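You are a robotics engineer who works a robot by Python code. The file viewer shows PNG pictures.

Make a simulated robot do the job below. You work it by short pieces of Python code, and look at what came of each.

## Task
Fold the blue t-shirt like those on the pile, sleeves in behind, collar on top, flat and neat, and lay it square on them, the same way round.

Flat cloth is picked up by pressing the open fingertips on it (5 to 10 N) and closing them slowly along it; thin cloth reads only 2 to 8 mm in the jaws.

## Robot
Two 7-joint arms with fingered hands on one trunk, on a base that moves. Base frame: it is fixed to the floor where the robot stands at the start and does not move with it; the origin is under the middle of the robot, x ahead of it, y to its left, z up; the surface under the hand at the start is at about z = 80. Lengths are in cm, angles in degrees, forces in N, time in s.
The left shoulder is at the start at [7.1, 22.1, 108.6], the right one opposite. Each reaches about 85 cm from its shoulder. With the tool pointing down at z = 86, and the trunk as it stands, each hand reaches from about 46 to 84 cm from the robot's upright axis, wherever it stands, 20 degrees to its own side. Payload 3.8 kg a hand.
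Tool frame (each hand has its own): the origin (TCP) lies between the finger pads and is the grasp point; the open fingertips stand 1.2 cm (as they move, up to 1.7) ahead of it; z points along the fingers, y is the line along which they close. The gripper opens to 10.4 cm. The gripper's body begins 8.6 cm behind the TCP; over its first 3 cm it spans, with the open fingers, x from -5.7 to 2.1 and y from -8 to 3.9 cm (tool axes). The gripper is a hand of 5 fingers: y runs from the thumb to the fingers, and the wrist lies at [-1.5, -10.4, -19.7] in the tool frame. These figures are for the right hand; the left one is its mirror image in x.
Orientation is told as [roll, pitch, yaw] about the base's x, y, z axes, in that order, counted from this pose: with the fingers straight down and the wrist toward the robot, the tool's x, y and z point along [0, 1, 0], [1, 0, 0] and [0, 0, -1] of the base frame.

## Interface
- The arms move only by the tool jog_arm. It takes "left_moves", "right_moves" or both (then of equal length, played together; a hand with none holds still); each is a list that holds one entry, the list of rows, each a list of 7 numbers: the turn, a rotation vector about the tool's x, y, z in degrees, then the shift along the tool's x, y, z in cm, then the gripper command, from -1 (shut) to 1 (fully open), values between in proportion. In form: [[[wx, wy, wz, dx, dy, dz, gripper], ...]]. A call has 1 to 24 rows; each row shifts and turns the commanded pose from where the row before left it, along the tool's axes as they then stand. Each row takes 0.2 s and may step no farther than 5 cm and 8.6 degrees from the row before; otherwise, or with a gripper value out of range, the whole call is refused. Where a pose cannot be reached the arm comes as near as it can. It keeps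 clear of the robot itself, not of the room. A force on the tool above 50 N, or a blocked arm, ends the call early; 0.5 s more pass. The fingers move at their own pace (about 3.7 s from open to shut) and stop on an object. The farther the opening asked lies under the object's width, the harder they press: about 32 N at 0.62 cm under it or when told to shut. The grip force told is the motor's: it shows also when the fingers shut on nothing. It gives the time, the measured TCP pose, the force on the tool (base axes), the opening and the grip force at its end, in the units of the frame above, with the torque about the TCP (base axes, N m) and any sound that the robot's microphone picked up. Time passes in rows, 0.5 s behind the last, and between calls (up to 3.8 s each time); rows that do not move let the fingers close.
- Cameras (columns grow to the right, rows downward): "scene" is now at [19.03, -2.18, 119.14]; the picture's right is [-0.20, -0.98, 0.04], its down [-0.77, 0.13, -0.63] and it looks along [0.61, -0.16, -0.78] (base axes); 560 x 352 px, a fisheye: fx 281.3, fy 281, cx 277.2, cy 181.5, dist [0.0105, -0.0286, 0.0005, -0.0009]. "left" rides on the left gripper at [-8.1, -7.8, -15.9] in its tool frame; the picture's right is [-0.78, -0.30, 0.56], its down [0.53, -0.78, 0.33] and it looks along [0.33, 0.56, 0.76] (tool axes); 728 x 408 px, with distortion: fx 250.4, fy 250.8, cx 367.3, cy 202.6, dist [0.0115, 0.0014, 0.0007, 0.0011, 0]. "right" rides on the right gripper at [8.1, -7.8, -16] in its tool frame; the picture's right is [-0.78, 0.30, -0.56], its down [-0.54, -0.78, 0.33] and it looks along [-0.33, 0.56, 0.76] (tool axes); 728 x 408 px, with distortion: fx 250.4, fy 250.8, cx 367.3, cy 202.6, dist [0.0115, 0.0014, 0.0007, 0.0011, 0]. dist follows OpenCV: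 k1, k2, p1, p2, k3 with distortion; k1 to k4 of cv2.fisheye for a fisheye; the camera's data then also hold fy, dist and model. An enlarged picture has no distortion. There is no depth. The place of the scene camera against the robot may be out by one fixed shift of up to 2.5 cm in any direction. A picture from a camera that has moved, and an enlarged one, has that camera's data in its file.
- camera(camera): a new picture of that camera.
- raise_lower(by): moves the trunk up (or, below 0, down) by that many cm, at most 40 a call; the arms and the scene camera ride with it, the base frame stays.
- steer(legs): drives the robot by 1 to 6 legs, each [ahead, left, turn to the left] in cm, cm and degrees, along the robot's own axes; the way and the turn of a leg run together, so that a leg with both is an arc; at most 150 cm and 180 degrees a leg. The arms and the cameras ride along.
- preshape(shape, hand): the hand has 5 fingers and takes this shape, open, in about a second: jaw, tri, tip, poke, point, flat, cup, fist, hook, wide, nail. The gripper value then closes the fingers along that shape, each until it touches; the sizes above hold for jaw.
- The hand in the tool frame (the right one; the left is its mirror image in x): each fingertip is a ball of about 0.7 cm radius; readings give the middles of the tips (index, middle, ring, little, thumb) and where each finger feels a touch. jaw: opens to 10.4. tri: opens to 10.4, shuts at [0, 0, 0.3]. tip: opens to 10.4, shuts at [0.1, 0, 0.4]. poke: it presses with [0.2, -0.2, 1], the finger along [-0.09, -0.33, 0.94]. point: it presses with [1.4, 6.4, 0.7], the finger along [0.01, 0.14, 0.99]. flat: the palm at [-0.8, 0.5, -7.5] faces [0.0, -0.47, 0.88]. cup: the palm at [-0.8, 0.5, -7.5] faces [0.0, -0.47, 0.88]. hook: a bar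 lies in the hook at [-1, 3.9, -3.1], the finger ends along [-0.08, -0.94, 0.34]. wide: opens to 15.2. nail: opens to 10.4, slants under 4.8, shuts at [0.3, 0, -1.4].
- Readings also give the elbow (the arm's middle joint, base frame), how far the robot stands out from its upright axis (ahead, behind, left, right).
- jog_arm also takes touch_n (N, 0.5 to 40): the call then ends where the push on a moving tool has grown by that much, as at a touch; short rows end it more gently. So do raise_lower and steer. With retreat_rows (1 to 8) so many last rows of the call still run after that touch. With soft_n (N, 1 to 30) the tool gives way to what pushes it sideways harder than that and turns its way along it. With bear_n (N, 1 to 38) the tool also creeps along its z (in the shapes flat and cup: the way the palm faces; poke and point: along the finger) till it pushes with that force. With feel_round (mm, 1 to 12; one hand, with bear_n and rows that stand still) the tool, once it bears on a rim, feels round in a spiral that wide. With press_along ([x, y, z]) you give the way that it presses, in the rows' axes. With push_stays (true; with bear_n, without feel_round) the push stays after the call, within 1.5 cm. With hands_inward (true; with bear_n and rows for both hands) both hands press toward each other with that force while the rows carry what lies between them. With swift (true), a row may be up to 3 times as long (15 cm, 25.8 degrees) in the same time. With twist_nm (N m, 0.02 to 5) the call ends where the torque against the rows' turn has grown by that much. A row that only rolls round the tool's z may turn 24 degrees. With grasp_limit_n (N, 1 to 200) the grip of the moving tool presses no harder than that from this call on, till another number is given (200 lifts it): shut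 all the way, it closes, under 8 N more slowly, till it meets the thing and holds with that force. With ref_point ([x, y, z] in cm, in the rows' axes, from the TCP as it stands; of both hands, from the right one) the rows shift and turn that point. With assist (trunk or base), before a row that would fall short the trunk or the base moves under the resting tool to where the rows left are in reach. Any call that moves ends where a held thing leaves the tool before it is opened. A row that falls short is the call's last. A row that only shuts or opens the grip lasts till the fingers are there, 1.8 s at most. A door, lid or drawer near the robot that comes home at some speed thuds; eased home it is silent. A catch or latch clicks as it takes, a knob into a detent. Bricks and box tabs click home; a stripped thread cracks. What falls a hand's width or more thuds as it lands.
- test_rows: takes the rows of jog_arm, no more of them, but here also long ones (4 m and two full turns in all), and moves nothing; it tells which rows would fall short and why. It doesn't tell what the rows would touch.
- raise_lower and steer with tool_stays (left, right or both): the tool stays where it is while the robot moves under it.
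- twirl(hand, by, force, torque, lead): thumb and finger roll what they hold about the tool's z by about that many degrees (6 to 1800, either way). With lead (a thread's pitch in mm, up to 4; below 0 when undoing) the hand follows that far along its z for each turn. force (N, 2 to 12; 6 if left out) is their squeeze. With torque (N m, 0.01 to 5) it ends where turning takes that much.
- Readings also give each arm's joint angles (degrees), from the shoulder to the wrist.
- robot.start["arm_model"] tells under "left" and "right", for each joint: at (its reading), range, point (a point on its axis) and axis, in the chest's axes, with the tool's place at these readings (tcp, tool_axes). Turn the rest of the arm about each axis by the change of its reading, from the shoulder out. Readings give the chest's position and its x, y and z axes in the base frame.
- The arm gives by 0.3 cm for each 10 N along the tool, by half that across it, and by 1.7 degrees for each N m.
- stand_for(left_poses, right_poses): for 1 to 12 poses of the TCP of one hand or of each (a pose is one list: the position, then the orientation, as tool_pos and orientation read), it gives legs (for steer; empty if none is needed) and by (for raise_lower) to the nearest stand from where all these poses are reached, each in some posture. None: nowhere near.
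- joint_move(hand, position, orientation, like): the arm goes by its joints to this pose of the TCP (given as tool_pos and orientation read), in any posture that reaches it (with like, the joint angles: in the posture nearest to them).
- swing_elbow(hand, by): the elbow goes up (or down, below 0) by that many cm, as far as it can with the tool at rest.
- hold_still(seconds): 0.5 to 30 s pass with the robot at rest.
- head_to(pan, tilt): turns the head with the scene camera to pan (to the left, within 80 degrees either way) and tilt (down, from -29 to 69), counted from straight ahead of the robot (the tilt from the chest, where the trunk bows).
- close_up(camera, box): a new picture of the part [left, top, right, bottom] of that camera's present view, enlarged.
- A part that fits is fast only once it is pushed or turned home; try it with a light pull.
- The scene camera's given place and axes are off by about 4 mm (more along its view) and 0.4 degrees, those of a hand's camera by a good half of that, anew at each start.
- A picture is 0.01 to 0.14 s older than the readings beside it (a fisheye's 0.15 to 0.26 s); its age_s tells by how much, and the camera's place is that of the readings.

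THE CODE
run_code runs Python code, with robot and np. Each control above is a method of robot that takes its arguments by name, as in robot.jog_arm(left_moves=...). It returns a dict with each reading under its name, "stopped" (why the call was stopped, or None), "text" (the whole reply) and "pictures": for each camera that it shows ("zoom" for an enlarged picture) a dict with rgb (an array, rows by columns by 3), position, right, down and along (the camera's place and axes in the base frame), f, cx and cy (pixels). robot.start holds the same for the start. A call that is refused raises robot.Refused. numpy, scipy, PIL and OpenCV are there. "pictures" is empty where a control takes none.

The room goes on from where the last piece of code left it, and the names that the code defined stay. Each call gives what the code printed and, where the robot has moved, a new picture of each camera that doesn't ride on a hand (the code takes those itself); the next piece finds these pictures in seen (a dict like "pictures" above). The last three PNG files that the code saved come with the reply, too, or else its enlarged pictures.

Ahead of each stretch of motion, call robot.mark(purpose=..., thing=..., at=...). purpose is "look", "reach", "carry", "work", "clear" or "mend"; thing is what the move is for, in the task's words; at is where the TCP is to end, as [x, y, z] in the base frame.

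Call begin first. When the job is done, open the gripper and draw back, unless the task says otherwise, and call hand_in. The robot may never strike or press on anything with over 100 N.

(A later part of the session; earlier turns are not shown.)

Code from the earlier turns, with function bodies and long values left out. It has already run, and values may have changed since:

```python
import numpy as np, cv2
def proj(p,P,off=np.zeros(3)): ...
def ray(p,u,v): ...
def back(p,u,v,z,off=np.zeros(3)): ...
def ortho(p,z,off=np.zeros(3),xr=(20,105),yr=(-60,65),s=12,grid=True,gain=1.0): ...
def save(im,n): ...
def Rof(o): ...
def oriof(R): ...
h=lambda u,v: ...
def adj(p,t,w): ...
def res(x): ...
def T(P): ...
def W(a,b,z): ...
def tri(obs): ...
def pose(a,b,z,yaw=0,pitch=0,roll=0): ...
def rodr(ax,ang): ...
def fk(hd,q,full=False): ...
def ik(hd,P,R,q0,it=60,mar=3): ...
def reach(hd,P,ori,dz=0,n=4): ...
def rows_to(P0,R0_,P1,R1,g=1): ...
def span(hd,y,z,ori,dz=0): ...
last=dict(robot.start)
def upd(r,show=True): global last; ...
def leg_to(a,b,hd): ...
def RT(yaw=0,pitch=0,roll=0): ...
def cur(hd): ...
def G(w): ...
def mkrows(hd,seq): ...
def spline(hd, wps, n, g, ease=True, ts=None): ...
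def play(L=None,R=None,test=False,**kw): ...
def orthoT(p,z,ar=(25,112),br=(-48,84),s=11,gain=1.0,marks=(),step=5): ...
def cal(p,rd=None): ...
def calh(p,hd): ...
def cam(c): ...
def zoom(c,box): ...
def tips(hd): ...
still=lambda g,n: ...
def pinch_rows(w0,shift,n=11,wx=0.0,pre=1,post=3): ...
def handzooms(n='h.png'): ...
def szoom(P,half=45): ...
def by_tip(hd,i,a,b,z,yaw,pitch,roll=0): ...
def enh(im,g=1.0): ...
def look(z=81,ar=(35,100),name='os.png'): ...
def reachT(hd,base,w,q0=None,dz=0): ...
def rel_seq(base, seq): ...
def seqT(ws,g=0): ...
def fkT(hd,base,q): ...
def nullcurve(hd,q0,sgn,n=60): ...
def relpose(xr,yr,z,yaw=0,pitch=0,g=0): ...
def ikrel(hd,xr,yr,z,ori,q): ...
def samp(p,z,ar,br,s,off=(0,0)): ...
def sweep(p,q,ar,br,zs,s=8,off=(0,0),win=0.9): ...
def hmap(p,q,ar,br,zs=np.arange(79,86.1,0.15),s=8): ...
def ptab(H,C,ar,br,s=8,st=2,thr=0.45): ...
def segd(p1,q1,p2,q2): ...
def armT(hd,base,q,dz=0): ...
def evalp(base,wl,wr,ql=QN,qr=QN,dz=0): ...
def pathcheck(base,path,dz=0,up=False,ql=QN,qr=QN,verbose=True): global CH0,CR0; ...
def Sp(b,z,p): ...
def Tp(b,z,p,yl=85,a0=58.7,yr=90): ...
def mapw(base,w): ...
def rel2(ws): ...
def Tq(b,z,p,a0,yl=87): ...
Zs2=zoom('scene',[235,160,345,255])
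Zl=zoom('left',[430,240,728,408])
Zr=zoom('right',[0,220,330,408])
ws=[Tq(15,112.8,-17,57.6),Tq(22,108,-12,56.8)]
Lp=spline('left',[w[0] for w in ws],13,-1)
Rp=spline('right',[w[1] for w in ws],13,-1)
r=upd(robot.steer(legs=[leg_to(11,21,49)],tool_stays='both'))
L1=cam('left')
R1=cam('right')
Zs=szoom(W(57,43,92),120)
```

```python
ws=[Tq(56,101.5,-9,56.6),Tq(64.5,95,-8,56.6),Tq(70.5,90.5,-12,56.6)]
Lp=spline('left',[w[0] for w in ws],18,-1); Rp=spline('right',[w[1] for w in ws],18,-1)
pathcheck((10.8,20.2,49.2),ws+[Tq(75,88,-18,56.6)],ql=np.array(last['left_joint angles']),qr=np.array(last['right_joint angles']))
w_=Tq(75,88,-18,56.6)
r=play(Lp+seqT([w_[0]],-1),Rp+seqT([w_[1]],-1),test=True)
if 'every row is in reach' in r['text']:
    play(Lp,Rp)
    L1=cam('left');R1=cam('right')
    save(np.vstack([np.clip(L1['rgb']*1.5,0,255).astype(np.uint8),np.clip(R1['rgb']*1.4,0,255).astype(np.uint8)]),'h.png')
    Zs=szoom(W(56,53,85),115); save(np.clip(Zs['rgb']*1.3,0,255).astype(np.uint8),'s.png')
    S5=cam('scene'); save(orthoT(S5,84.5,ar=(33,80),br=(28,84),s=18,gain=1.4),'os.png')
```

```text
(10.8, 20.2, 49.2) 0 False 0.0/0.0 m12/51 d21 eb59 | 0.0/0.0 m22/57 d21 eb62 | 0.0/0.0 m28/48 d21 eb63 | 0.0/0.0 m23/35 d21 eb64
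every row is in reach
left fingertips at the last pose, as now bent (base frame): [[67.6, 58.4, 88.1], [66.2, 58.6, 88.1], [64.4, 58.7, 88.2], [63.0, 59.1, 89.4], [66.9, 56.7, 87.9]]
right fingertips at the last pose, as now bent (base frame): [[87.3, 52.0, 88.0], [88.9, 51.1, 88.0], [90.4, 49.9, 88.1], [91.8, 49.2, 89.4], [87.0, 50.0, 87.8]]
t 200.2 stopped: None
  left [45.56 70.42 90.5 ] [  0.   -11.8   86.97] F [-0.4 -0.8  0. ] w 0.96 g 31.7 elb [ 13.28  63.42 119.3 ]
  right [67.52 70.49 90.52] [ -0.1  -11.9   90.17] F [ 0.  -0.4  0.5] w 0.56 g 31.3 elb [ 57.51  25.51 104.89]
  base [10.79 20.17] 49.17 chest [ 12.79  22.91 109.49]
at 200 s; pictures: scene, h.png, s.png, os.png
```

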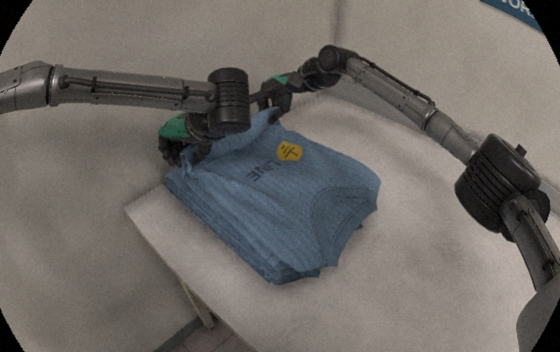

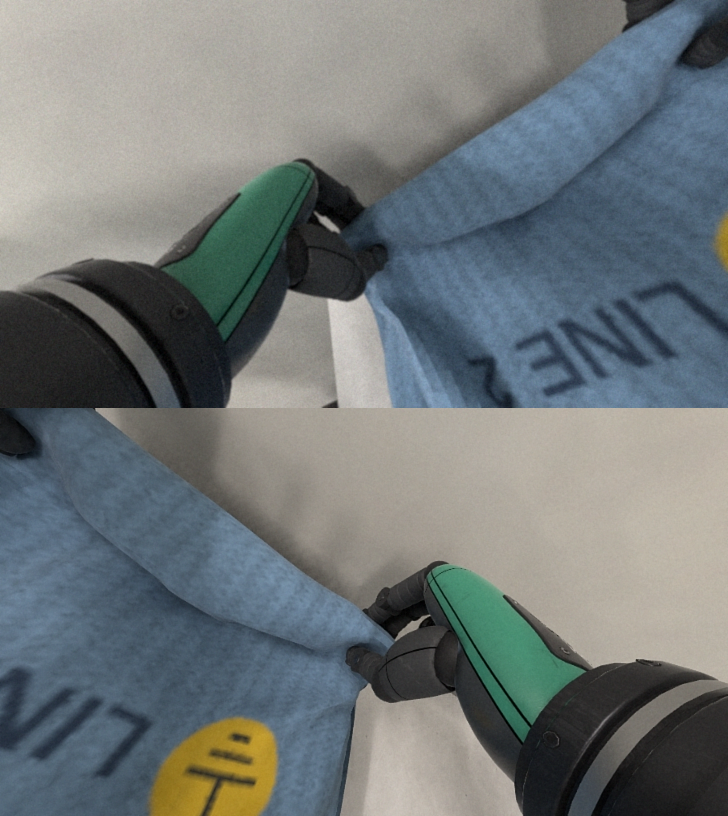

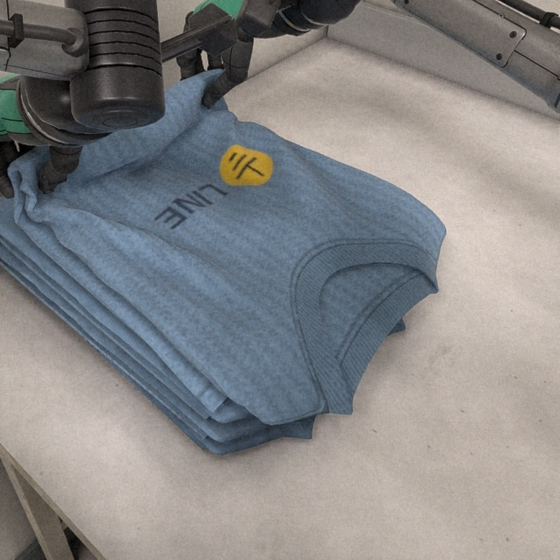

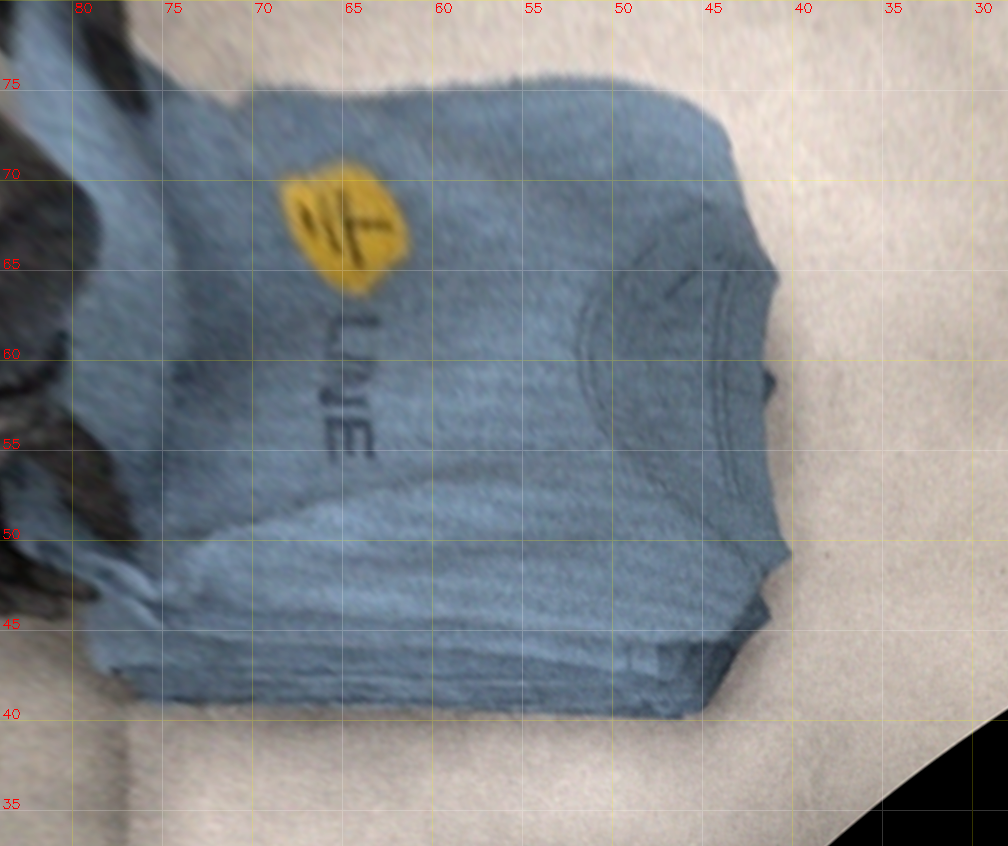

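```python
ws=[Tq(73,88.8,-8,56.2),Tq(74.4,87.3,-5,56.0)]
Lp=spline('left',[w[0] for w in ws],9,-1); Rp=spline('right',[w[1] for w in ws],9,-1)
r=play(Lp,Rp,test=True)
if 'every row is in reach' in r['text']:
    play(Lp,Rp,touch_n=8)
    L1=cam('left');R1=cam('right')
    save(np.vstack([np.clip(L1['rgb']*1.5,0,255).astype(np.uint8),np.clip(R1['rgb']*1.4,0,255).astype(np.uint8)]),'h.png')
    Zs=szoom(W(54,57,85),115); save(np.clip(Zs['rgb']*1.3,0,255).astype(np.uint8),'s.png')
    save(orthoT(Zs,85,ar=(33,80),br=(33,84),s=18,gain=1.4),'os.png')
```

```text
right hand would fall short: row 9 (row 9: the arm is stretched; short by 0.3 cm and 0.0 degrees; the last pose is in reach with the trunk moved by -15.0 cm; with assist the robot looks for a place from which the rows are in reach)
left fingertips at the last pose, as now bent (base frame): [[67.0, 58.1, 87.0], [65.6, 58.3, 87.1], [63.8, 58.4, 87.3], [62.4, 59.0, 88.5], [66.2, 56.3, 87.2]]
right fingertips at the last pose, as now bent (base frame): [[86.6, 51.5, 86.9], [88.2, 50.7, 87.0], [89.7, 49.5, 87.2], [91.1, 49.1, 88.6], [86.2, 49.6, 87.2]]
at 200 s; pictures: scene
```

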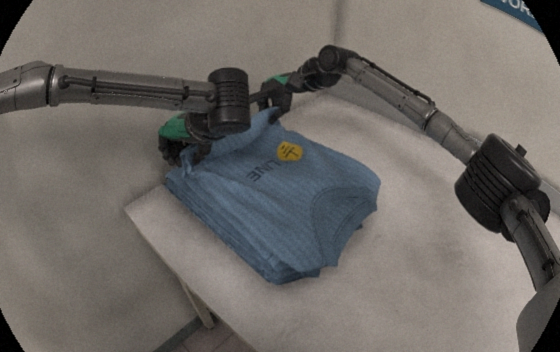

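```python
r=upd(robot.steer(legs=[leg_to(11.5,25.5,50)],tool_stays='both'))
Lp=spline('left',[w[0] for w in ws],9,-1); Rp=spline('right',[w[1] for w in ws],9,-1)
r=play(Lp,Rp,test=True)
if 'every row is in reach' in r['text']:
    play(Lp,Rp,touch_n=8)
    L1=cam('left');R1=cam('right')
    save(np.vstack([np.clip(L1['rgb']*1.5,0,255).astype(np.uint8),np.clip(R1['rgb']*1.4,0,255).astype(np.uint8)]),'h.png')
    Zs=szoom(W(54,57,85),120); save(np.clip(Zs['rgb']*1.3,0,255).astype(np.uint8),'s.png')
    save(orthoT(Zs,85,ar=(33,80),br=(33,84),s=18,gain=1.4),'os.png')
```

```text
t 202.3 stopped: None
  left [45.61 70.58 90.51] [ -0.1  -11.8   87.27] F [-0.4 -0.5 -0.4] w 0.96 g 31.6 elb [ 14.9   67.51 119.91]
  right [67.53 70.67 90.46] [ -0.3  -12.    89.97] F [0.1 0.1 0.1] w 0.56 g 31.7 elb [ 60.89  24.5  104.2 ]
  base [11.71 25.95] 50.07 chest [ 13.53  28.3  109.61]
every row is in reach
left fingertips at the last pose, as now bent (base frame): [[66.9, 58.0, 87.0], [65.5, 58.2, 87.1], [63.7, 58.3, 87.3], [62.4, 59.0, 88.6], [66.1, 56.2, 87.2]]
right fingertips at the last pose, as now bent (base frame): [[86.5, 51.4, 86.9], [88.1, 50.6, 87.0], [89.7, 49.4, 87.2], [91.1, 49.0, 88.6], [86.2, 49.5, 87.2]]
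t 205.2 stopped: stopped in row 9 (right hand): the force on the tool changed by as much as was asked; the commanded pose now lies on the row's line, as far along as the tool got
  left [45.07 73.99 87.87] [-0.2  -5.8  86.67] F [-0.2 -2.3  2. ] w 0.89 g 31.6 elb [ 12.79  70.08 116.9 ]
  right [66.96 73.95 88.1 ] [ 0.   -5.7  90.07] F [-0.9 -2.2  4.4] w 0.56 g 32.3 elb [ 58.75  30.33 104.49]
  base [11.71 25.94] 50.07 chest [ 13.45  28.14 109.64]
at 205 s; pictures: scene, h.png, s.png, os.png
```

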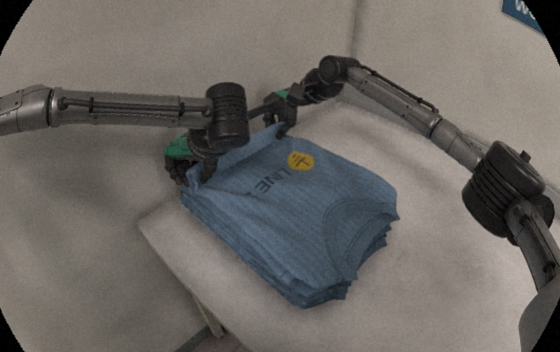

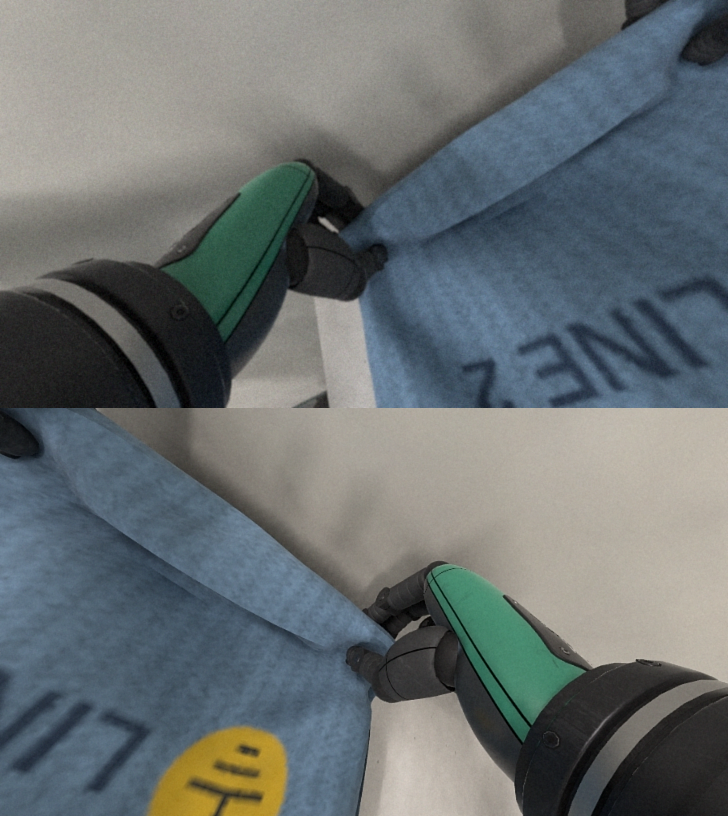

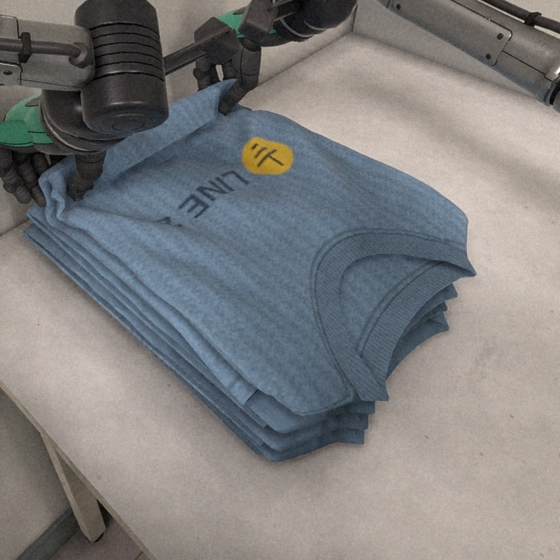

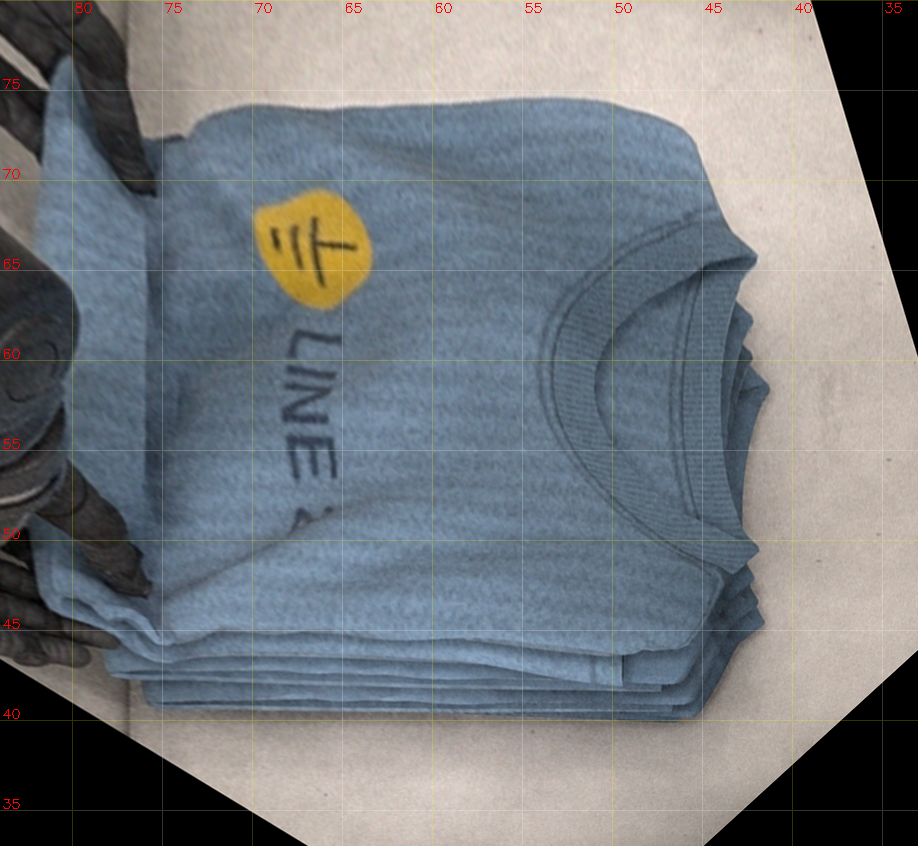

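```python
robot.mark(purpose='clear',thing='folded blue t-shirt on the pile',at=list(W(67,73,97)))
gs=[G(min(3.6,0.5*(i+1)+0.7)) for i in range(14)]
ws=[Tq(74.0,88.8,-14,56.0),Tq(75.6,92,-22,56.0),Tq(74,97,-22,56.0)]
ts=[.38,.7,1]
Lp=spline('left',[w[0] for w in ws],14,gs,ease=False,ts=ts); Rp=spline('right',[w[1] for w in ws],14,gs,ease=False,ts=ts)
r=play(Lp,Rp,test=True)
if 'every row is in reach' in r['text']:
    play(Lp,Rp)
    L1=cam('left');R1=cam('right')
    save(np.vstack([np.clip(L1['rgb']*1.5,0,255).astype(np.uint8),np.clip(R1['rgb']*1.4,0,255).astype(np.uint8)]),'h.png')
    Zs=szoom(W(54,59,85),120); save(np.clip(Zs['rgb']*1.3,0,255).astype(np.uint8),'s.png')
    Zs2=szoom(W(46,74,87),40); save(np.clip(Zs2['rgb']*1.5,0,255).astype(np.uint8),'s2.png')
```

```text
every row is in reach
left fingertips at the last pose, as now bent (base frame): [[66.9, 57.7, 97.1], [65.4, 57.9, 97.0], [63.7, 58.0, 97.1], [62.2, 58.3, 98.3], [66.1, 56.0, 96.7]]
right fingertips at the last pose, as now bent (base frame): [[86.5, 51.2, 96.8], [88.1, 50.3, 96.8], [89.6, 49.1, 96.8], [90.9, 48.4, 98.1], [86.2, 49.3, 96.5]]
t 209.6 stopped: None
  left [45.25 74.03 96.84] [  0.2  -21.4   87.27] F [-0.5 -0.4  0.2] w 3.33 g 0.1 elb [ 13.42  67.75 121.31]
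  right [67.01 74.03 96.67] [  0.1  -21.9   89.87] F [0.  0.3 0.2] w 3.66 g 0.0 elb [ 60.61  25.69 104.51]
  base [11.71 25.94] 50.07 chest [ 13.52  28.28 109.67]
at 210 s; pictures: scene, h.png, s.png, s2.png
```

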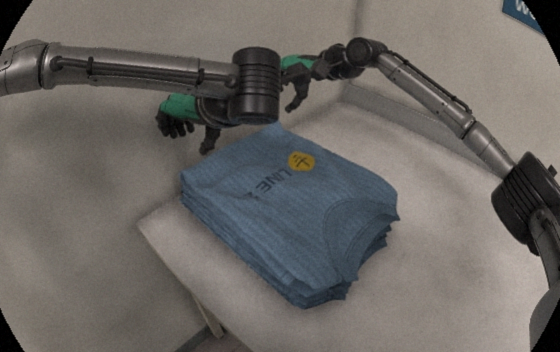

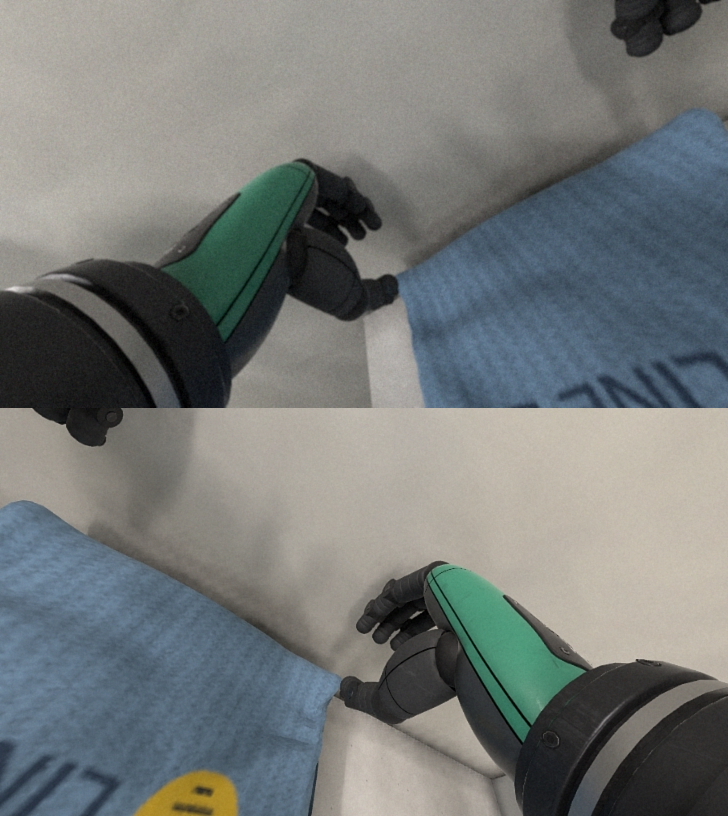

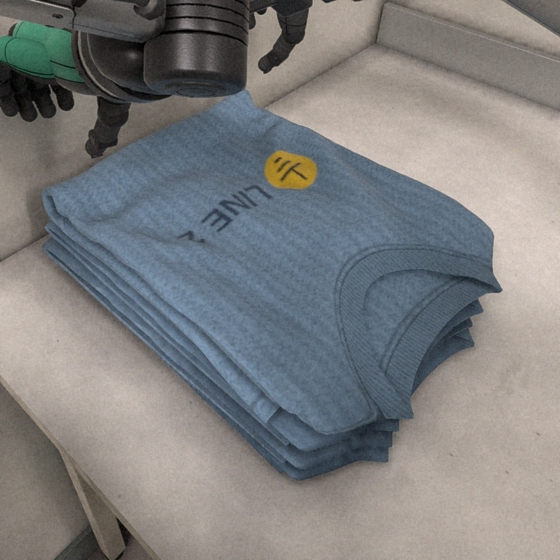

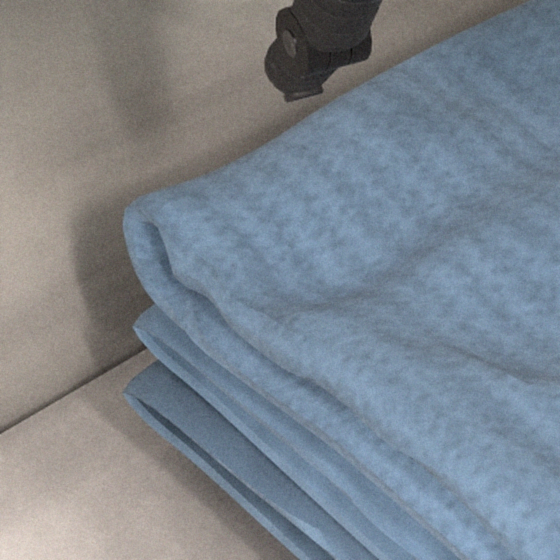

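```python
ZhL=zoom('left',[380,90,728,408]); ZhR=zoom('right',[0,80,360,408]); Zs=szoom(W(56,64,86),90)
print(T(ZhL['position']),T(ZhR['position']),T(Zs['position']))
H,C,bst=hmap(Zs,ZhR,(40,74),(58,82),zs=np.arange(83.5,92,0.15)); print(bst); ptab(H,C,(40,74),(58,82),thr=0.4)
H,C,bst=hmap(ZhL,ZhR,(40,74),(58,82),zs=np.arange(83.5,92,0.15)); print(bst); ptab(H,C,(40,74),(58,82),thr=0.4)
save(np.hstack([orthoT(ZhL,87,ar=(36,78),br=(55,85),s=17,gain=1.5),orthoT(ZhR,87,ar=(36,78),br=(55,85),s=17,gain=1.4),orthoT(Zs,87,ar=(36,78),br=(55,85),s=17,gain=1.4)]),'o.png')
```

```text
[ 52.7   60.64 109.12] [ 58.99  60.78 108.33] [ 25.85  38.74 122.31]
(np.float32(0.20823164), np.float64(-2.220446049250313e-16))
a\b    81   79   77   75   73   71   69   67   65   63   61   59
  73    .    .    .    .    .    .    .    .    .    .    .    .
  71    .    .    .    .    .    .    .    .    .    .    .    .
  69    .    .    .  8.0    .    .  8.8    .    .    .    .    .
  67    .    .  8.3 10.0  9.1  9.1  8.2    .    .    .    .    .
  65    .    .    .  9.8  9.1  8.8  9.4  9.5    .    .    .    .
  63    .    .    .  9.8  7.4  8.6  7.7  9.1    .    .    .    .
  61    .    .  3.5  9.7  8.9  8.9  8.9 10.0    .    .    .    .
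  59    .    .  5.6  9.2  6.8  8.2    . 11.9    .    .    .    .
  57    .    .  9.1    .  8.2  8.0    .    .    .    .    .    .
  55    .    .  8.9  8.5  8.2  4.9  6.4    .  6.4    .    .    .
  53  4.1    .  9.2  6.2  5.2  5.0  8.9    .    .    .    .    .
  51  4.4  7.1  9.4  9.4  8.6  9.7    .  5.9    .    .    .    .
  49    .  7.4  9.4  9.4    .    .    .    .    .    .    .    .
  47    .  6.4  9.4    .    .    .    .    .    .    .    .    .
  45    .    .  3.7    .    .    .    .    .    .    .    .    .
  43    .    .  3.7    .    .    .    .    .    .    .    .    .
  41    .    .    .    .    .    .    .    .    .    .    .    .
(np.float32(0.28974164), np.float64(-2.220446049250313e-16))
a\b    81   79   77   75   73   71   69   67   65   63   61   59
  73    .    .    .    .    .    .    .    .    .    .    .    .
  71    .  6.4    .    .    .    .    .    .    .    .    .    .
  69    .    .  8.0  7.6    .    .    .    .    .    .    .    .
  67  3.8  6.7  7.7  7.6    .    .    .    .    .    .    .    .
  65    .  6.7  7.7  7.6  6.7    .    .    .    .    .    .    .
  63    .  6.8  7.7  7.6  6.7  6.8    .    .    .    .    .    .
  61    .  7.1  7.7  7.3  6.8  7.0  7.1    .    .    .    .    .
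  59    .  7.4  7.3  6.8  6.4  6.4  6.2  6.4  6.1    .    .    .
  57    .  7.3  7.0  6.4  6.1  6.2  6.4  6.7  7.1    .    .    .
  55    .  7.0  6.5  6.2  6.1  6.7  7.0  7.3  7.3    .    .    .
  53  5.6  7.1  6.8  6.7  6.5  7.0  7.1  7.4    .    .    .    .
  51    .  7.6  7.4  7.1  6.8  7.1  7.1    .    .    .    .    .
  49    .  7.6  7.6  7.1  6.8    .    .    .    .    .    .    .
  47  5.2  7.4  7.6  7.0    .    .    .    .    .    .    .    .
  45    .  7.3  7.7    .    .    .    .    .    .    .    .    .
  43    .    .  8.0    .    .    .    .    .    .    .    .    .
  41    .    .    .    .    .    .    .    .    .    .    .    .
at 210 s; pictures: o.png
```

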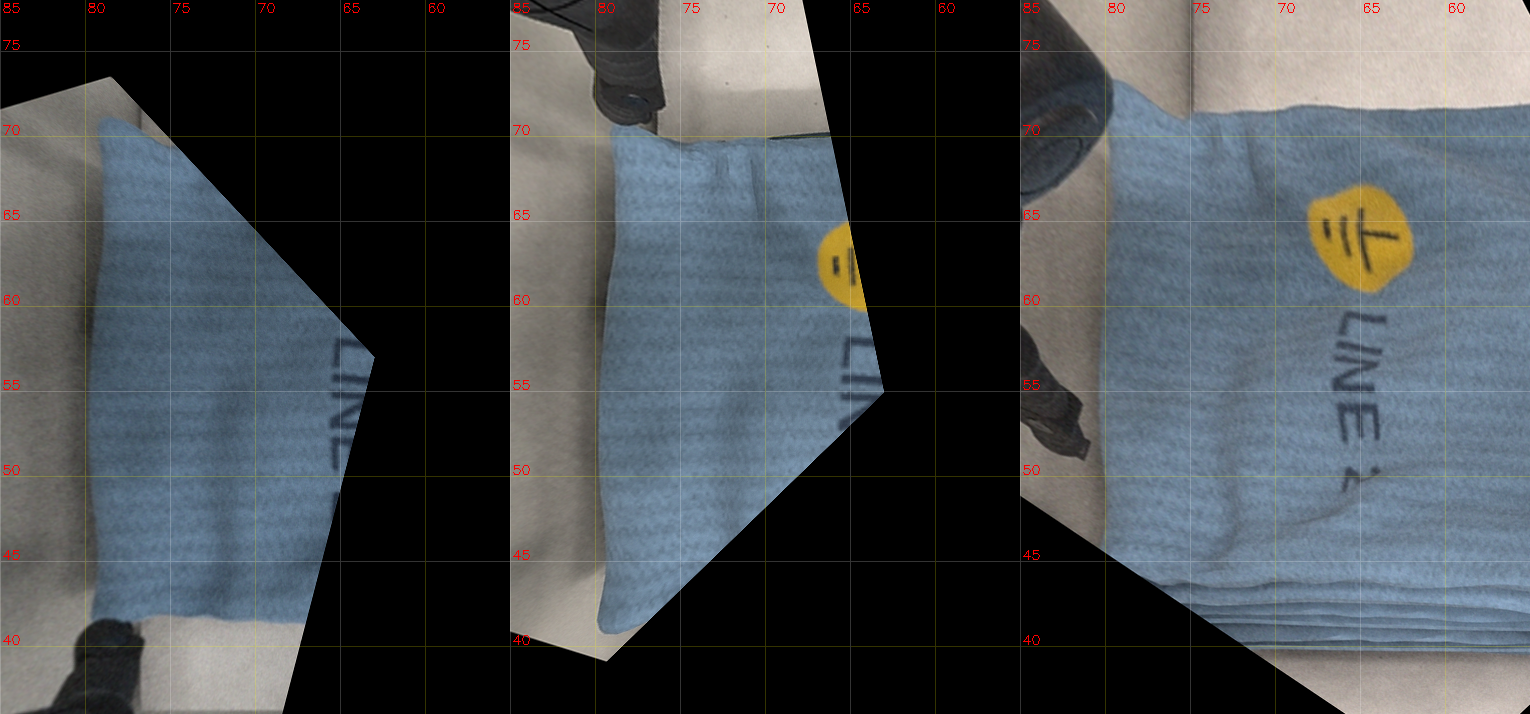

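```python
robot.mark(purpose='reach',thing='folded blue t-shirt, to pat it flat',at=list(W(66,62,95)))
w_=Tq(62,95,-22,56.0)
play(spline('left',[w_[0]],7,G(3.6)),spline('right',[w_[1]],7,G(3.6)))
ZhL0=zoom('left',[380,60,728,408]); ZhR0=zoom('right',[0,60,360,408]); Zs0=szoom(W(56,60,86),118)
save(np.clip(Zs0['rgb']*1.3,0,255).astype(np.uint8),'s.png')
H,C,bst=hmap(ZhL0,ZhR0,(40,74),(50,82),zs=np.arange(83.5,92,0.15)); print(bst); ptab(H,C,(40,74),(50,82),thr=0.4)
for hd in('left','right'):
    r=upd(robot.preshape(shape='flat',hand=hd),False)
print(last['left_fingertips'],last['right_fingertips']); print(tips('left'));print(tips('right'))
L1=cam('left');R1=cam('right')
save(np.vstack([np.clip(L1['rgb']*1.5,0,255).astype(np.uint8),np.clip(R1['rgb']*1.4,0,255).astype(np.uint8)]),'h.png')
```

```text
t 211.5 stopped: None
  left [45.02 62.03 94.94] [  0.   -22.3   86.77] F [-0.2 -0.1 -0.2] w 3.33 g 0.1 elb [ 18.3   63.88 121.2 ]
  right [66.96 61.98 95.14] [ -0.2  -21.9   89.97] F [0.4 0.5 0.4] w 3.66 g 0.1 elb [ 61.71  13.11 104.4 ]
  base [11.71 25.94] 50.07 chest [ 13.51  28.29 109.63]
(np.float32(0.4333104), np.float64(-2.220446049250313e-16))
a\b    81   79   77   75   73   71   69   67   65   63   61   59   57   55   53   51
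  73    .    .    .    .    .    .    .    .    .    .    .    .    .    .    .    .
  71    .    .    .    .    .    .    .    .    .    .    .    .    .    .    .    .
  69    .  7.4  7.1  6.5  7.0  7.0  7.0    .    .  7.6    .    .    .    .    .    .
  67    .  7.6  7.0  6.7  6.7  7.0  7.0  7.3  7.6  7.7    .    .    .    .    .    .
  65    .  7.6  7.3  6.4  6.2  6.7  7.1  7.0    .  7.7  7.9    .    .    .    .    .
  63    .  7.4  7.3  6.4 10.7  6.5  6.7    .    .    .  6.8  7.0    .    .    .    .
  61  6.5  7.1  7.1  6.4 10.9  6.5  6.2    .    .    .  6.7  7.0  7.3    .    .    .
  59  6.7  7.0  6.5  5.8  5.8  5.6  5.9  6.1  6.2  6.4  7.0  7.3  7.4    .    .    .
  57  6.7  6.5  6.2  5.5  5.6  5.9  6.2  6.5  6.4  6.4  7.0  7.4  7.6  7.4  6.5    .
  55  6.5  6.2  5.8  5.6  5.9  6.4  6.7  6.8  6.7  6.7  7.1  7.3  7.3  7.0  6.5    .
  53  6.7  6.5  6.4  5.9  6.2  6.5  6.7  6.8  7.0  6.8  6.8  6.8  6.8  6.8  3.5    .
  51  6.8  7.1  6.7  6.4  6.5  6.5  6.2  6.4  6.7  6.5  6.5  6.5  6.5    .    .    .
  49  6.8  7.1  6.7  6.2  6.5  6.7  5.8  5.9  6.2  6.5  6.7    .    .    .    .    .
  47  6.7  7.0  6.4  6.2  6.4  6.5  5.9  6.2  6.7  7.1  7.1    .    .    .    .    .
  45  6.7  7.0  6.1  6.1  6.4  6.8  6.5  7.1  7.3  7.3    .    .    .    .    .    .
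  43    .  6.8  5.8  6.1  6.8  7.1  7.4    .    .    .    .    .    .    .    .    .
  41  6.2    .    .    .  6.2  6.4  3.5    .    .    .    .    .    .    .    .    .
[[-1.2, 9.62, -2.41], [1.02, 10.61, -2.02], [3.19, 9.73, -2.37], [5.47, 7.59, -3.57], [-4.0, 5.57, -4.75]] [[1.28, 9.41, -2.19], [-1.19, 9.89, -1.26], [-3.23, 8.99, -1.55], [-5.45, 6.95, -2.92], [4.58, 5.47, -4.61]]
[[ 46.67  69.97 100.83]
 [ 44.51  71.16 100.84]
 [ 42.29  70.34 100.83]
 [ 39.88  68.03 101.13]
 [ 49.2   65.19 101.46]]
[[ 65.71  69.92 100.64]
 [ 68.18  70.71  99.96]
 [ 70.22  69.76  99.9 ]
 [ 72.43  67.36 100.42]
 [ 62.4   65.37 101.4 ]]
at 213 s; pictures: scene, s.png, h.png
```

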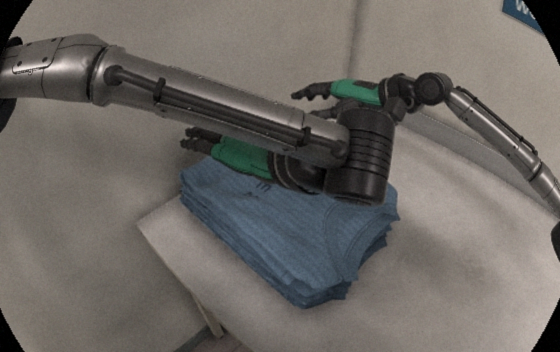

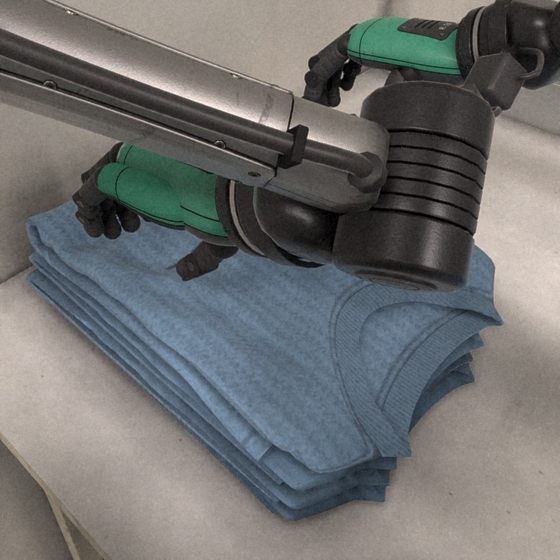

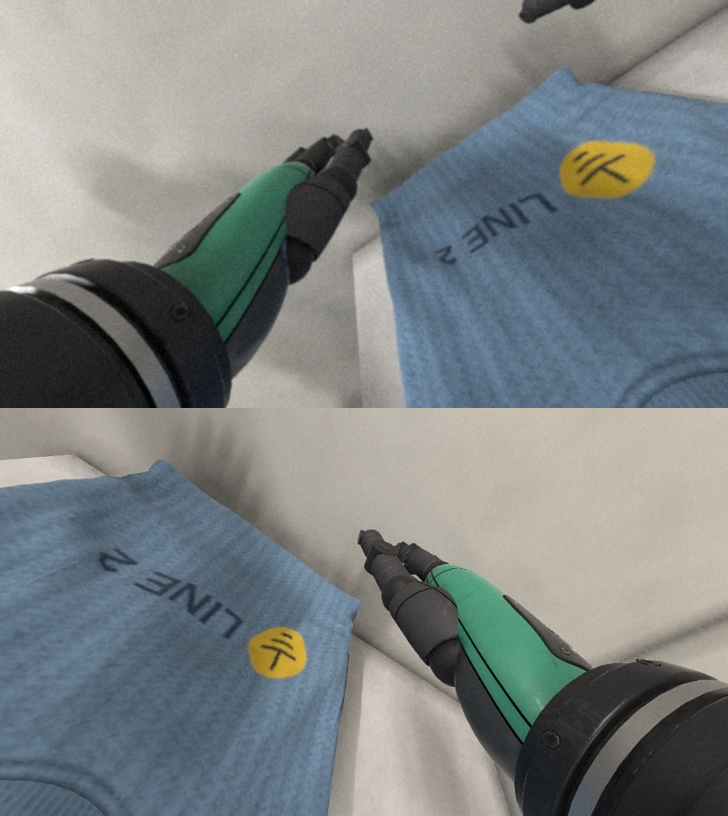

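```python
robot.mark(purpose='work',thing='pat the folded blue t-shirt flat',at=list(W(67,68.5,81)))
ws=[Tq(67.5,88,-22,56.2),Tq(68.6,82.6,-22,56.2)]
Lp=spline('left',[w[0] for w in ws],10,1); Rp=spline('right',[w[1] for w in ws],10,1)
w2=Tq(68.6,80,-22,56.2)
r=play(Lp+seqT([w2[0]],1),Rp+seqT([w2[1]],1),test=True)
if 'every row is in reach' in r['text']:
    play(Lp,Rp)
    r=upd(robot.jog_arm(left_moves=[still(1,12)],right_moves=[still(1,12)],bear_n=9))
    print(tips('left'));print(tips('right'))
    Zs=szoom(W(54,62,85),120); save(np.clip(Zs['rgb']*1.3,0,255).astype(np.uint8),'s.png')
    L1=cam('left');R1=cam('right')
    save(np.vstack([np.clip(L1['rgb']*1.5,0,255).astype(np.uint8),np.clip(R1['rgb']*1.4,0,255).astype(np.uint8)]),'h.png')
```

```text
every row is in reach
left fingertips at the last pose, as now bent (base frame): [[68.3, 58.1, 85.9], [66.6, 59.9, 85.8], [64.2, 59.8, 85.9], [61.2, 58.3, 86.2], [69.3, 52.8, 86.4]]
right fingertips at the last pose, as now bent (base frame): [[86.5, 52.1, 85.5], [88.9, 52.1, 84.9], [90.6, 50.6, 84.8], [92.0, 47.7, 85.3], [81.8, 48.7, 86.4]]
t 215.8 stopped: None
  left [45.19 68.53 82.59] [  0.1  -22.2   87.27] F [-0.5 -0.2  0.6] w 0.0 g 0.1 elb [ 19.3   65.92 114.8 ]
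  right [67.11 68.58 82.55] [ -0.1  -21.9   90.37] F [-0.2  0.4  0.7] w 0.0 g 0.1 elb [60.45 19.74 99.3 ]
  base [11.71 25.94] 50.07 chest [ 13.49  28.25 109.72]
t 218.8 stopped: None
  left [45.17 68.34 81.32] [  0.1  -23.2   87.17] F [1.4 0.2 8.9] w 0.0 g 0.1 elb [ 19.81  65.64 113.81]
  right [67.03 68.51 81.4 ] [ -0.2  -23.3   90.27] F [0.9 1.8 8.9] w 0.0 g 0.0 elb [60.2  19.55 98.51]
  base [11.71 25.94] 50.07 chest [ 13.39  28.12 109.7 ]
[[46.79 76.18 87.47]
 [44.47 77.42 87.34]
 [42.25 76.47 87.24]
 [39.99 74.17 87.6 ]
 [48.95 71.68 87.91]]
[[65.73 76.46 87.48]
 [68.02 77.5  87.31]
 [70.27 76.47 87.47]
 [72.47 74.1  87.75]
 [63.05 71.88 87.89]]
at 219 s; pictures: scene, s.png, h.png
```

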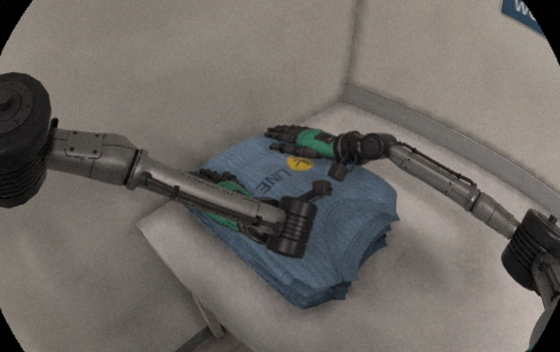

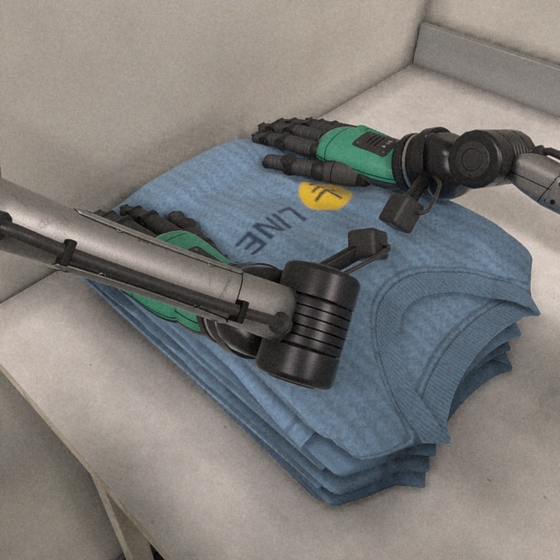

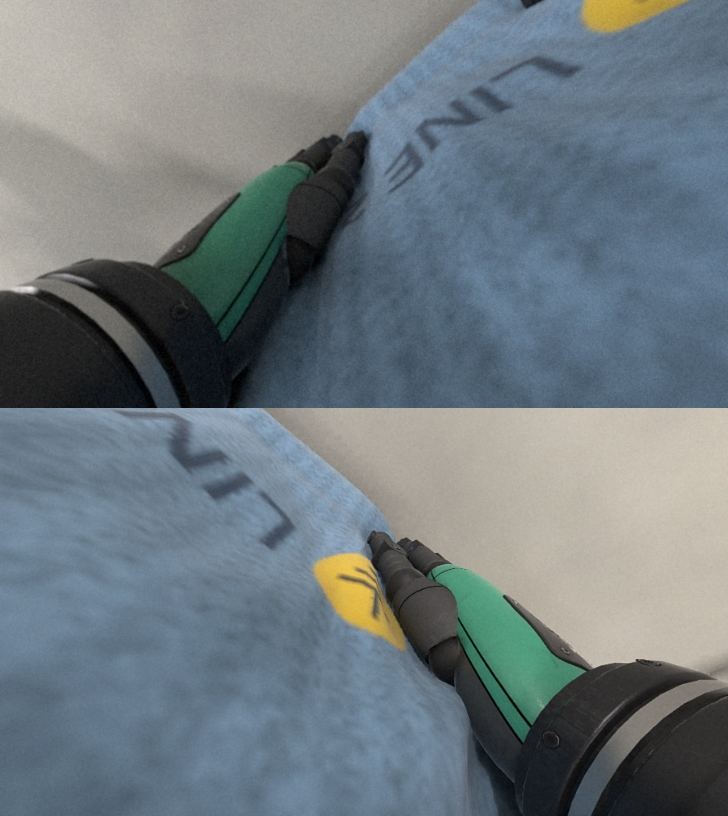

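```python
ws=[Tq(68,85.5,-22,56.2),Tq(62,88,-22,56.2),Tq(55.5,86.5,-21,56.2)]
Lp=spline('left',[w[0] for w in ws],9,1); Rp=spline('right',[w[1] for w in ws],9,1)
w2=Tq(55,80.5,-20,56.2)
r=play(Lp+seqT([w2[0]],1),Rp+seqT([w2[1]],1),test=True)
if 'every row is in reach' in r['text']:
    play(Lp,Rp)
    Zs2=szoom(W(46,74,87),40); Zs3=szoom(W(66,74,87),40); save(np.clip(np.hstack([Zs2['rgb'],Zs3['rgb']])*1.5,0,255).astype(np.uint8),'s2.png')
    ZhL1=zoom('left',[360,20,728,380]); ZhR1=zoom('right',[0,20,380,380])
    H,C,bst=hmap(ZhL1,ZhR1,(40,74),(50,82),zs=np.arange(83.5,92,0.15)); print(bst); ptab(H,C,(40,74),(50,82),thr=0.4)
    save(np.vstack([np.clip(ZhL1['rgb']*1.5,0,255).astype(np.uint8),np.clip(ZhR1['rgb']*1.4,0,255).astype(np.uint8)]),'h.png')
```

```text
every row is in reach
left fingertips at the last pose, as now bent (base frame): [[64.3, 45.5, 85.7], [62.5, 47.3, 85.7], [60.3, 47.3, 85.9], [57.2, 45.8, 86.2], [65.0, 40.5, 86.7]]
right fingertips at the last pose, as now bent (base frame): [[82.4, 39.4, 85.5], [85.0, 39.7, 85.2], [86.8, 38.2, 85.5], [88.1, 35.2, 85.9], [78.3, 36.1, 86.4]]
t 222.1 stopped: None
  left [45.27 55.62 86.42] [ -0.1  -20.    86.97] F [-0.2 -0.4  0. ] w 0.0 g 0.1 elb [ 22.56  62.66 112.59]
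  right [67.3  55.54 86.14] [  0.1  -19.8   89.77] F [0.  0.3 0.4] w 9.6 g 0.1 elb [ 60.12   7.33 103.7 ]
  base [11.71 25.94] 50.07 chest [ 13.47  28.21 109.78]
(np.float32(0.3439777), np.float64(-2.220446049250313e-16))
a\b    81   79   77   75   73   71   69   67   65   63   61   59   57   55   53   51
  73    .    .    .    .    .    .    .    .    .    .    .    .    .    .    .    .
  71    .    .    .    .    .    .    .    .    .    .  3.5  4.0    .    .    .    .
  69    .    .    .    .    .    .    .    .    .    .    .  5.5    .    .    .    .
  67    .    .  7.3    .    .    .    .    .  7.0    .    .    .    .    .    .    .
  65    .    .  7.4  7.7  8.3  8.9    .    .  8.8  8.8  8.2  8.8    .    .    .    .
  63  4.3  7.7  7.1  7.1    .  7.0  9.5 10.0 10.3 10.6  7.4  8.0  8.2  8.0  7.6    .
  61    .  7.7  7.9  7.1  7.1  7.3  6.8    .  5.0  7.1  7.4  7.7  8.0  8.0  7.7  6.8
  59    .    .  6.7  6.5    .  3.7  4.0  6.8  6.8  5.0  7.7  7.9  8.0  8.0  7.4  6.5
  57    .  3.5  6.2    .  6.4  8.5    .  7.1  6.8  7.1  7.6  8.0  8.0  7.9  7.4  5.6
  55  6.5  6.4  6.2  8.6  8.6  8.5  7.4  7.4  7.3  7.4  7.6  7.7  7.6  7.3  7.1  6.4
  53  6.8  6.8  6.5  6.7  7.0  7.3  7.4  7.6  7.3  7.4  7.3  7.3  7.1  7.1  7.0  7.0
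  51  4.0  7.0  7.0  7.0  7.0  6.8  6.5  6.5  6.8  7.1  7.0  7.0  7.0  7.0  7.0    .
  49  4.3  6.5  6.8  7.1  7.4  6.4  6.4  6.5  6.7  7.0  7.1  7.0  7.0  7.0    .    .
  47  5.8    .    .    .  5.9  6.2  6.5  6.1    .    .  4.0  4.0    .    .    .    .
  45    .    .    .    .    .    .    .    .    .    .    .    .    .    .    .    .
  43    .    .    .    .    .    .    .    .    .    .    .    .    .    .    .    .
  41    .    .    .    .    .    .    .    .    .    .    .    .    .    .    .    .
at 222 s; pictures: scene, s2.png, h.png
```

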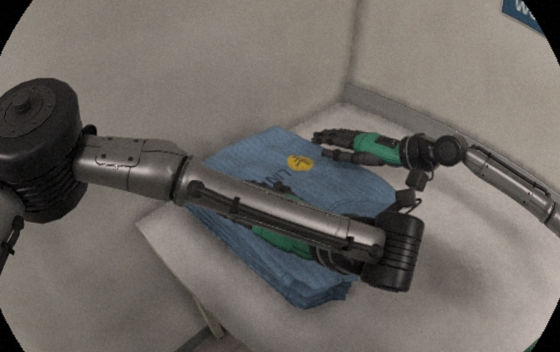

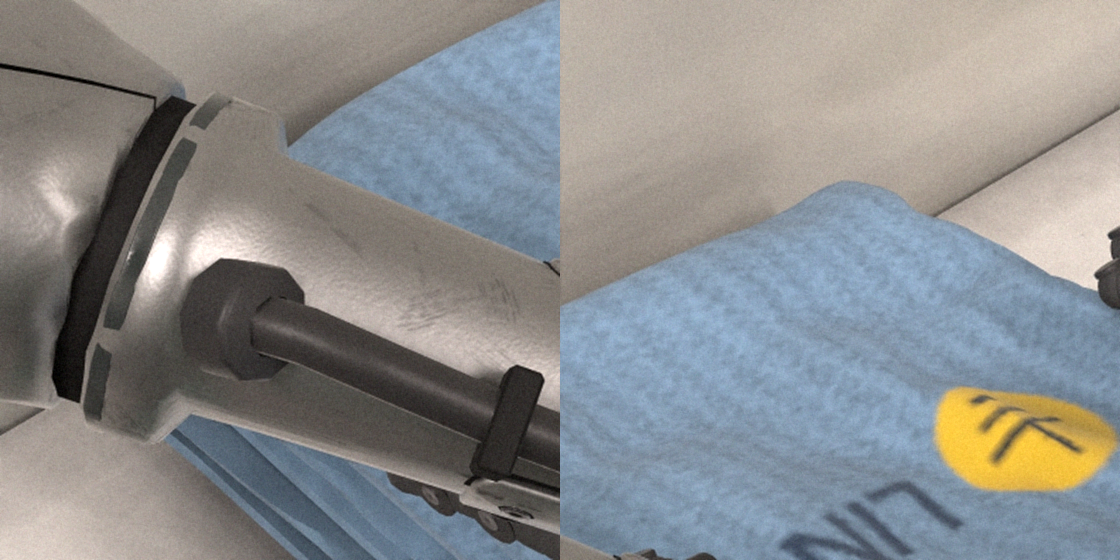

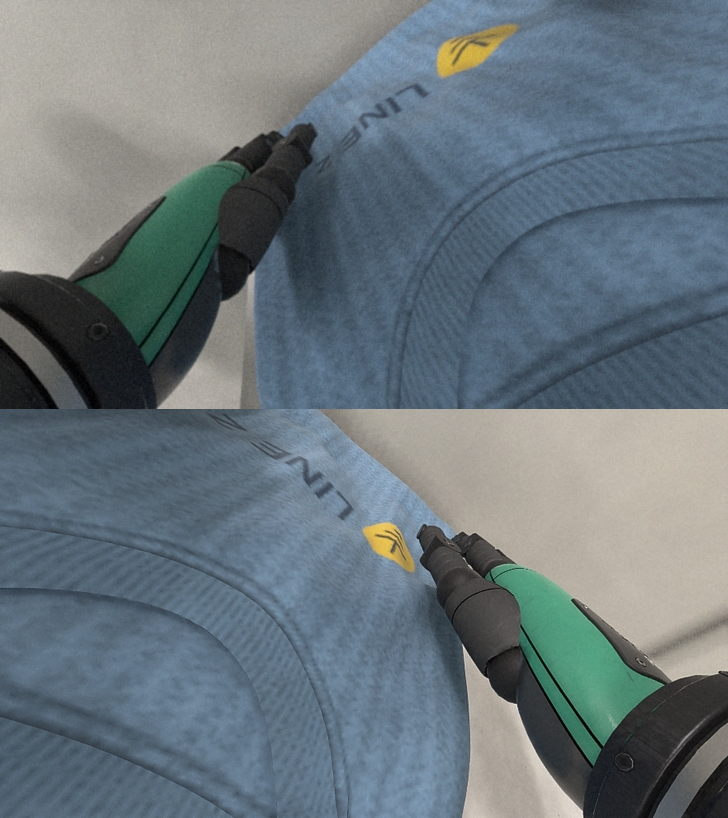

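```python
wl=(45.5,59,82.8,87,-22,0); wr=(65.2,53.5,83.2,90,-22,0)
Lp=spline('left',[(45.4,58,85,87,-21,0),wl],6,1); Rp=spline('right',[(65.8,54,85,90,-21,0),wr],6,1)
r=play(Lp+seqT([(45.5,59,80.5,87,-22,0)],1),Rp+seqT([(65.2,53.5,80.5,90,-22,0)],1),test=True)
if 'every row is in reach' in r['text']:
    play(Lp,Rp)
    r=upd(robot.jog_arm(left_moves=[still(1,12)],right_moves=[still(1,12)],bear_n=9))
    Zs=szoom(W(54,60,85),120); save(np.clip(Zs['rgb']*1.3,0,255).astype(np.uint8),'s0.png')
    robot.mark(purpose='clear',thing='folded blue t-shirt on the pile',at=list(W(66,30,98)))
    pl,pr=T(cur('left')[0]),T(cur('right')[0])
    Lp=spline('left',[(pl[0],pl[1]-0.3,86,87,-21,0),(42,53,95,80,-15,0),(38,47,101,70,-10,0)],15,1)
    Rp=spline('right',[(pr[0],pr[1]-0.3,86,90,-21,0),(66,42,94,86,-15,0),(66,28,98,80,-10,0)],15,1)
    r=play(Lp,Rp,test=True)
    if 'every row is in reach' in r['text']:
        play(Lp,Rp)
        Zs=szoom(W(54,60,85),120); save(np.clip(Zs['rgb']*1.3,0,255).astype(np.uint8),'s.png')
        L1=cam('left');R1=cam('right')
        save(np.vstack([np.clip(L1['rgb']*1.5,0,255).astype(np.uint8),np.clip(R1['rgb']*1.4,0,255).astype(np.uint8)]),'h.png')
```

```text
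every row is in reach
left fingertips at the last pose, as now bent (base frame): [[65.6, 48.9, 86.2], [63.9, 50.8, 86.1], [61.5, 50.6, 86.2], [58.6, 49.2, 86.6], [66.6, 43.7, 86.9]]
right fingertips at the last pose, as now bent (base frame): [[79.9, 38.4, 86.3], [82.4, 38.8, 86.1], [84.2, 37.2, 86.3], [85.6, 34.2, 86.6], [75.7, 35.0, 86.9]]
t 223.7 stopped: None
  left [45.55 59.05 82.78] [  0.1  -21.5   87.07] F [-0.4 -0.2  0.4] w 0.0 g 0.0 elb [ 21.52  64.32 108.51]
  right [65.22 53.46 83.17] [  0.1  -21.5   90.07] F [0.2 0.3 0.2] w 9.6 g 0.0 elb [ 59.28   5.03 104.09]
  base [11.71 25.94] 50.07 chest [ 13.52  28.24 109.7 ]
t 226.7 stopped: None
  left [45.46 58.9  81.33] [ -0.1  -22.8   87.17] F [-0.1  0.4  7.7] w 0.0 g 0.0 elb [ 21.89  63.8  107.5 ]
  right [65.09 53.35 81.51] [ -0.2  -23.    89.97] F [1.2 1.3 8. ] w 9.6 g 0.0 elb [ 59.19   4.99 103.49]
  base [11.71 25.94] 50.07 chest [ 13.39  28.16 109.7 ]
every row is in reach
left fingertips at the last pose, as now bent (base frame): [[57.6, 39.6, 104.8], [56.4, 41.8, 104.5], [54.0, 42.4, 104.7], [50.9, 41.9, 105.5], [57.2, 34.4, 106.5]]
right fingertips at the last pose, as now bent (base frame): [[75.0, 14.8, 101.8], [77.5, 14.7, 101.5], [79.0, 12.8, 101.7], [79.9, 9.7, 102.6], [70.5, 12.3, 103.4]]
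t 230.2 stopped: None
  left [ 38.03  47.3  100.88] [ 0.1  -9.   69.97] F [-0.1 -0.1 -0.1] w 0.0 g 0.1 elb [ 14.3   61.21 128.41]
  right [66.22 28.18 97.96] [ 0.1  -8.9  80.17] F [-0.1  0.3  0.2] w 0.0 g 0.0 elb [ 43.25  -9.6  115.7 ]
  base [11.71 25.94] 50.07 chest [ 13.48  28.22 109.7 ]
at 230 s; pictures: scene, s0.png, s.png, h.png
```

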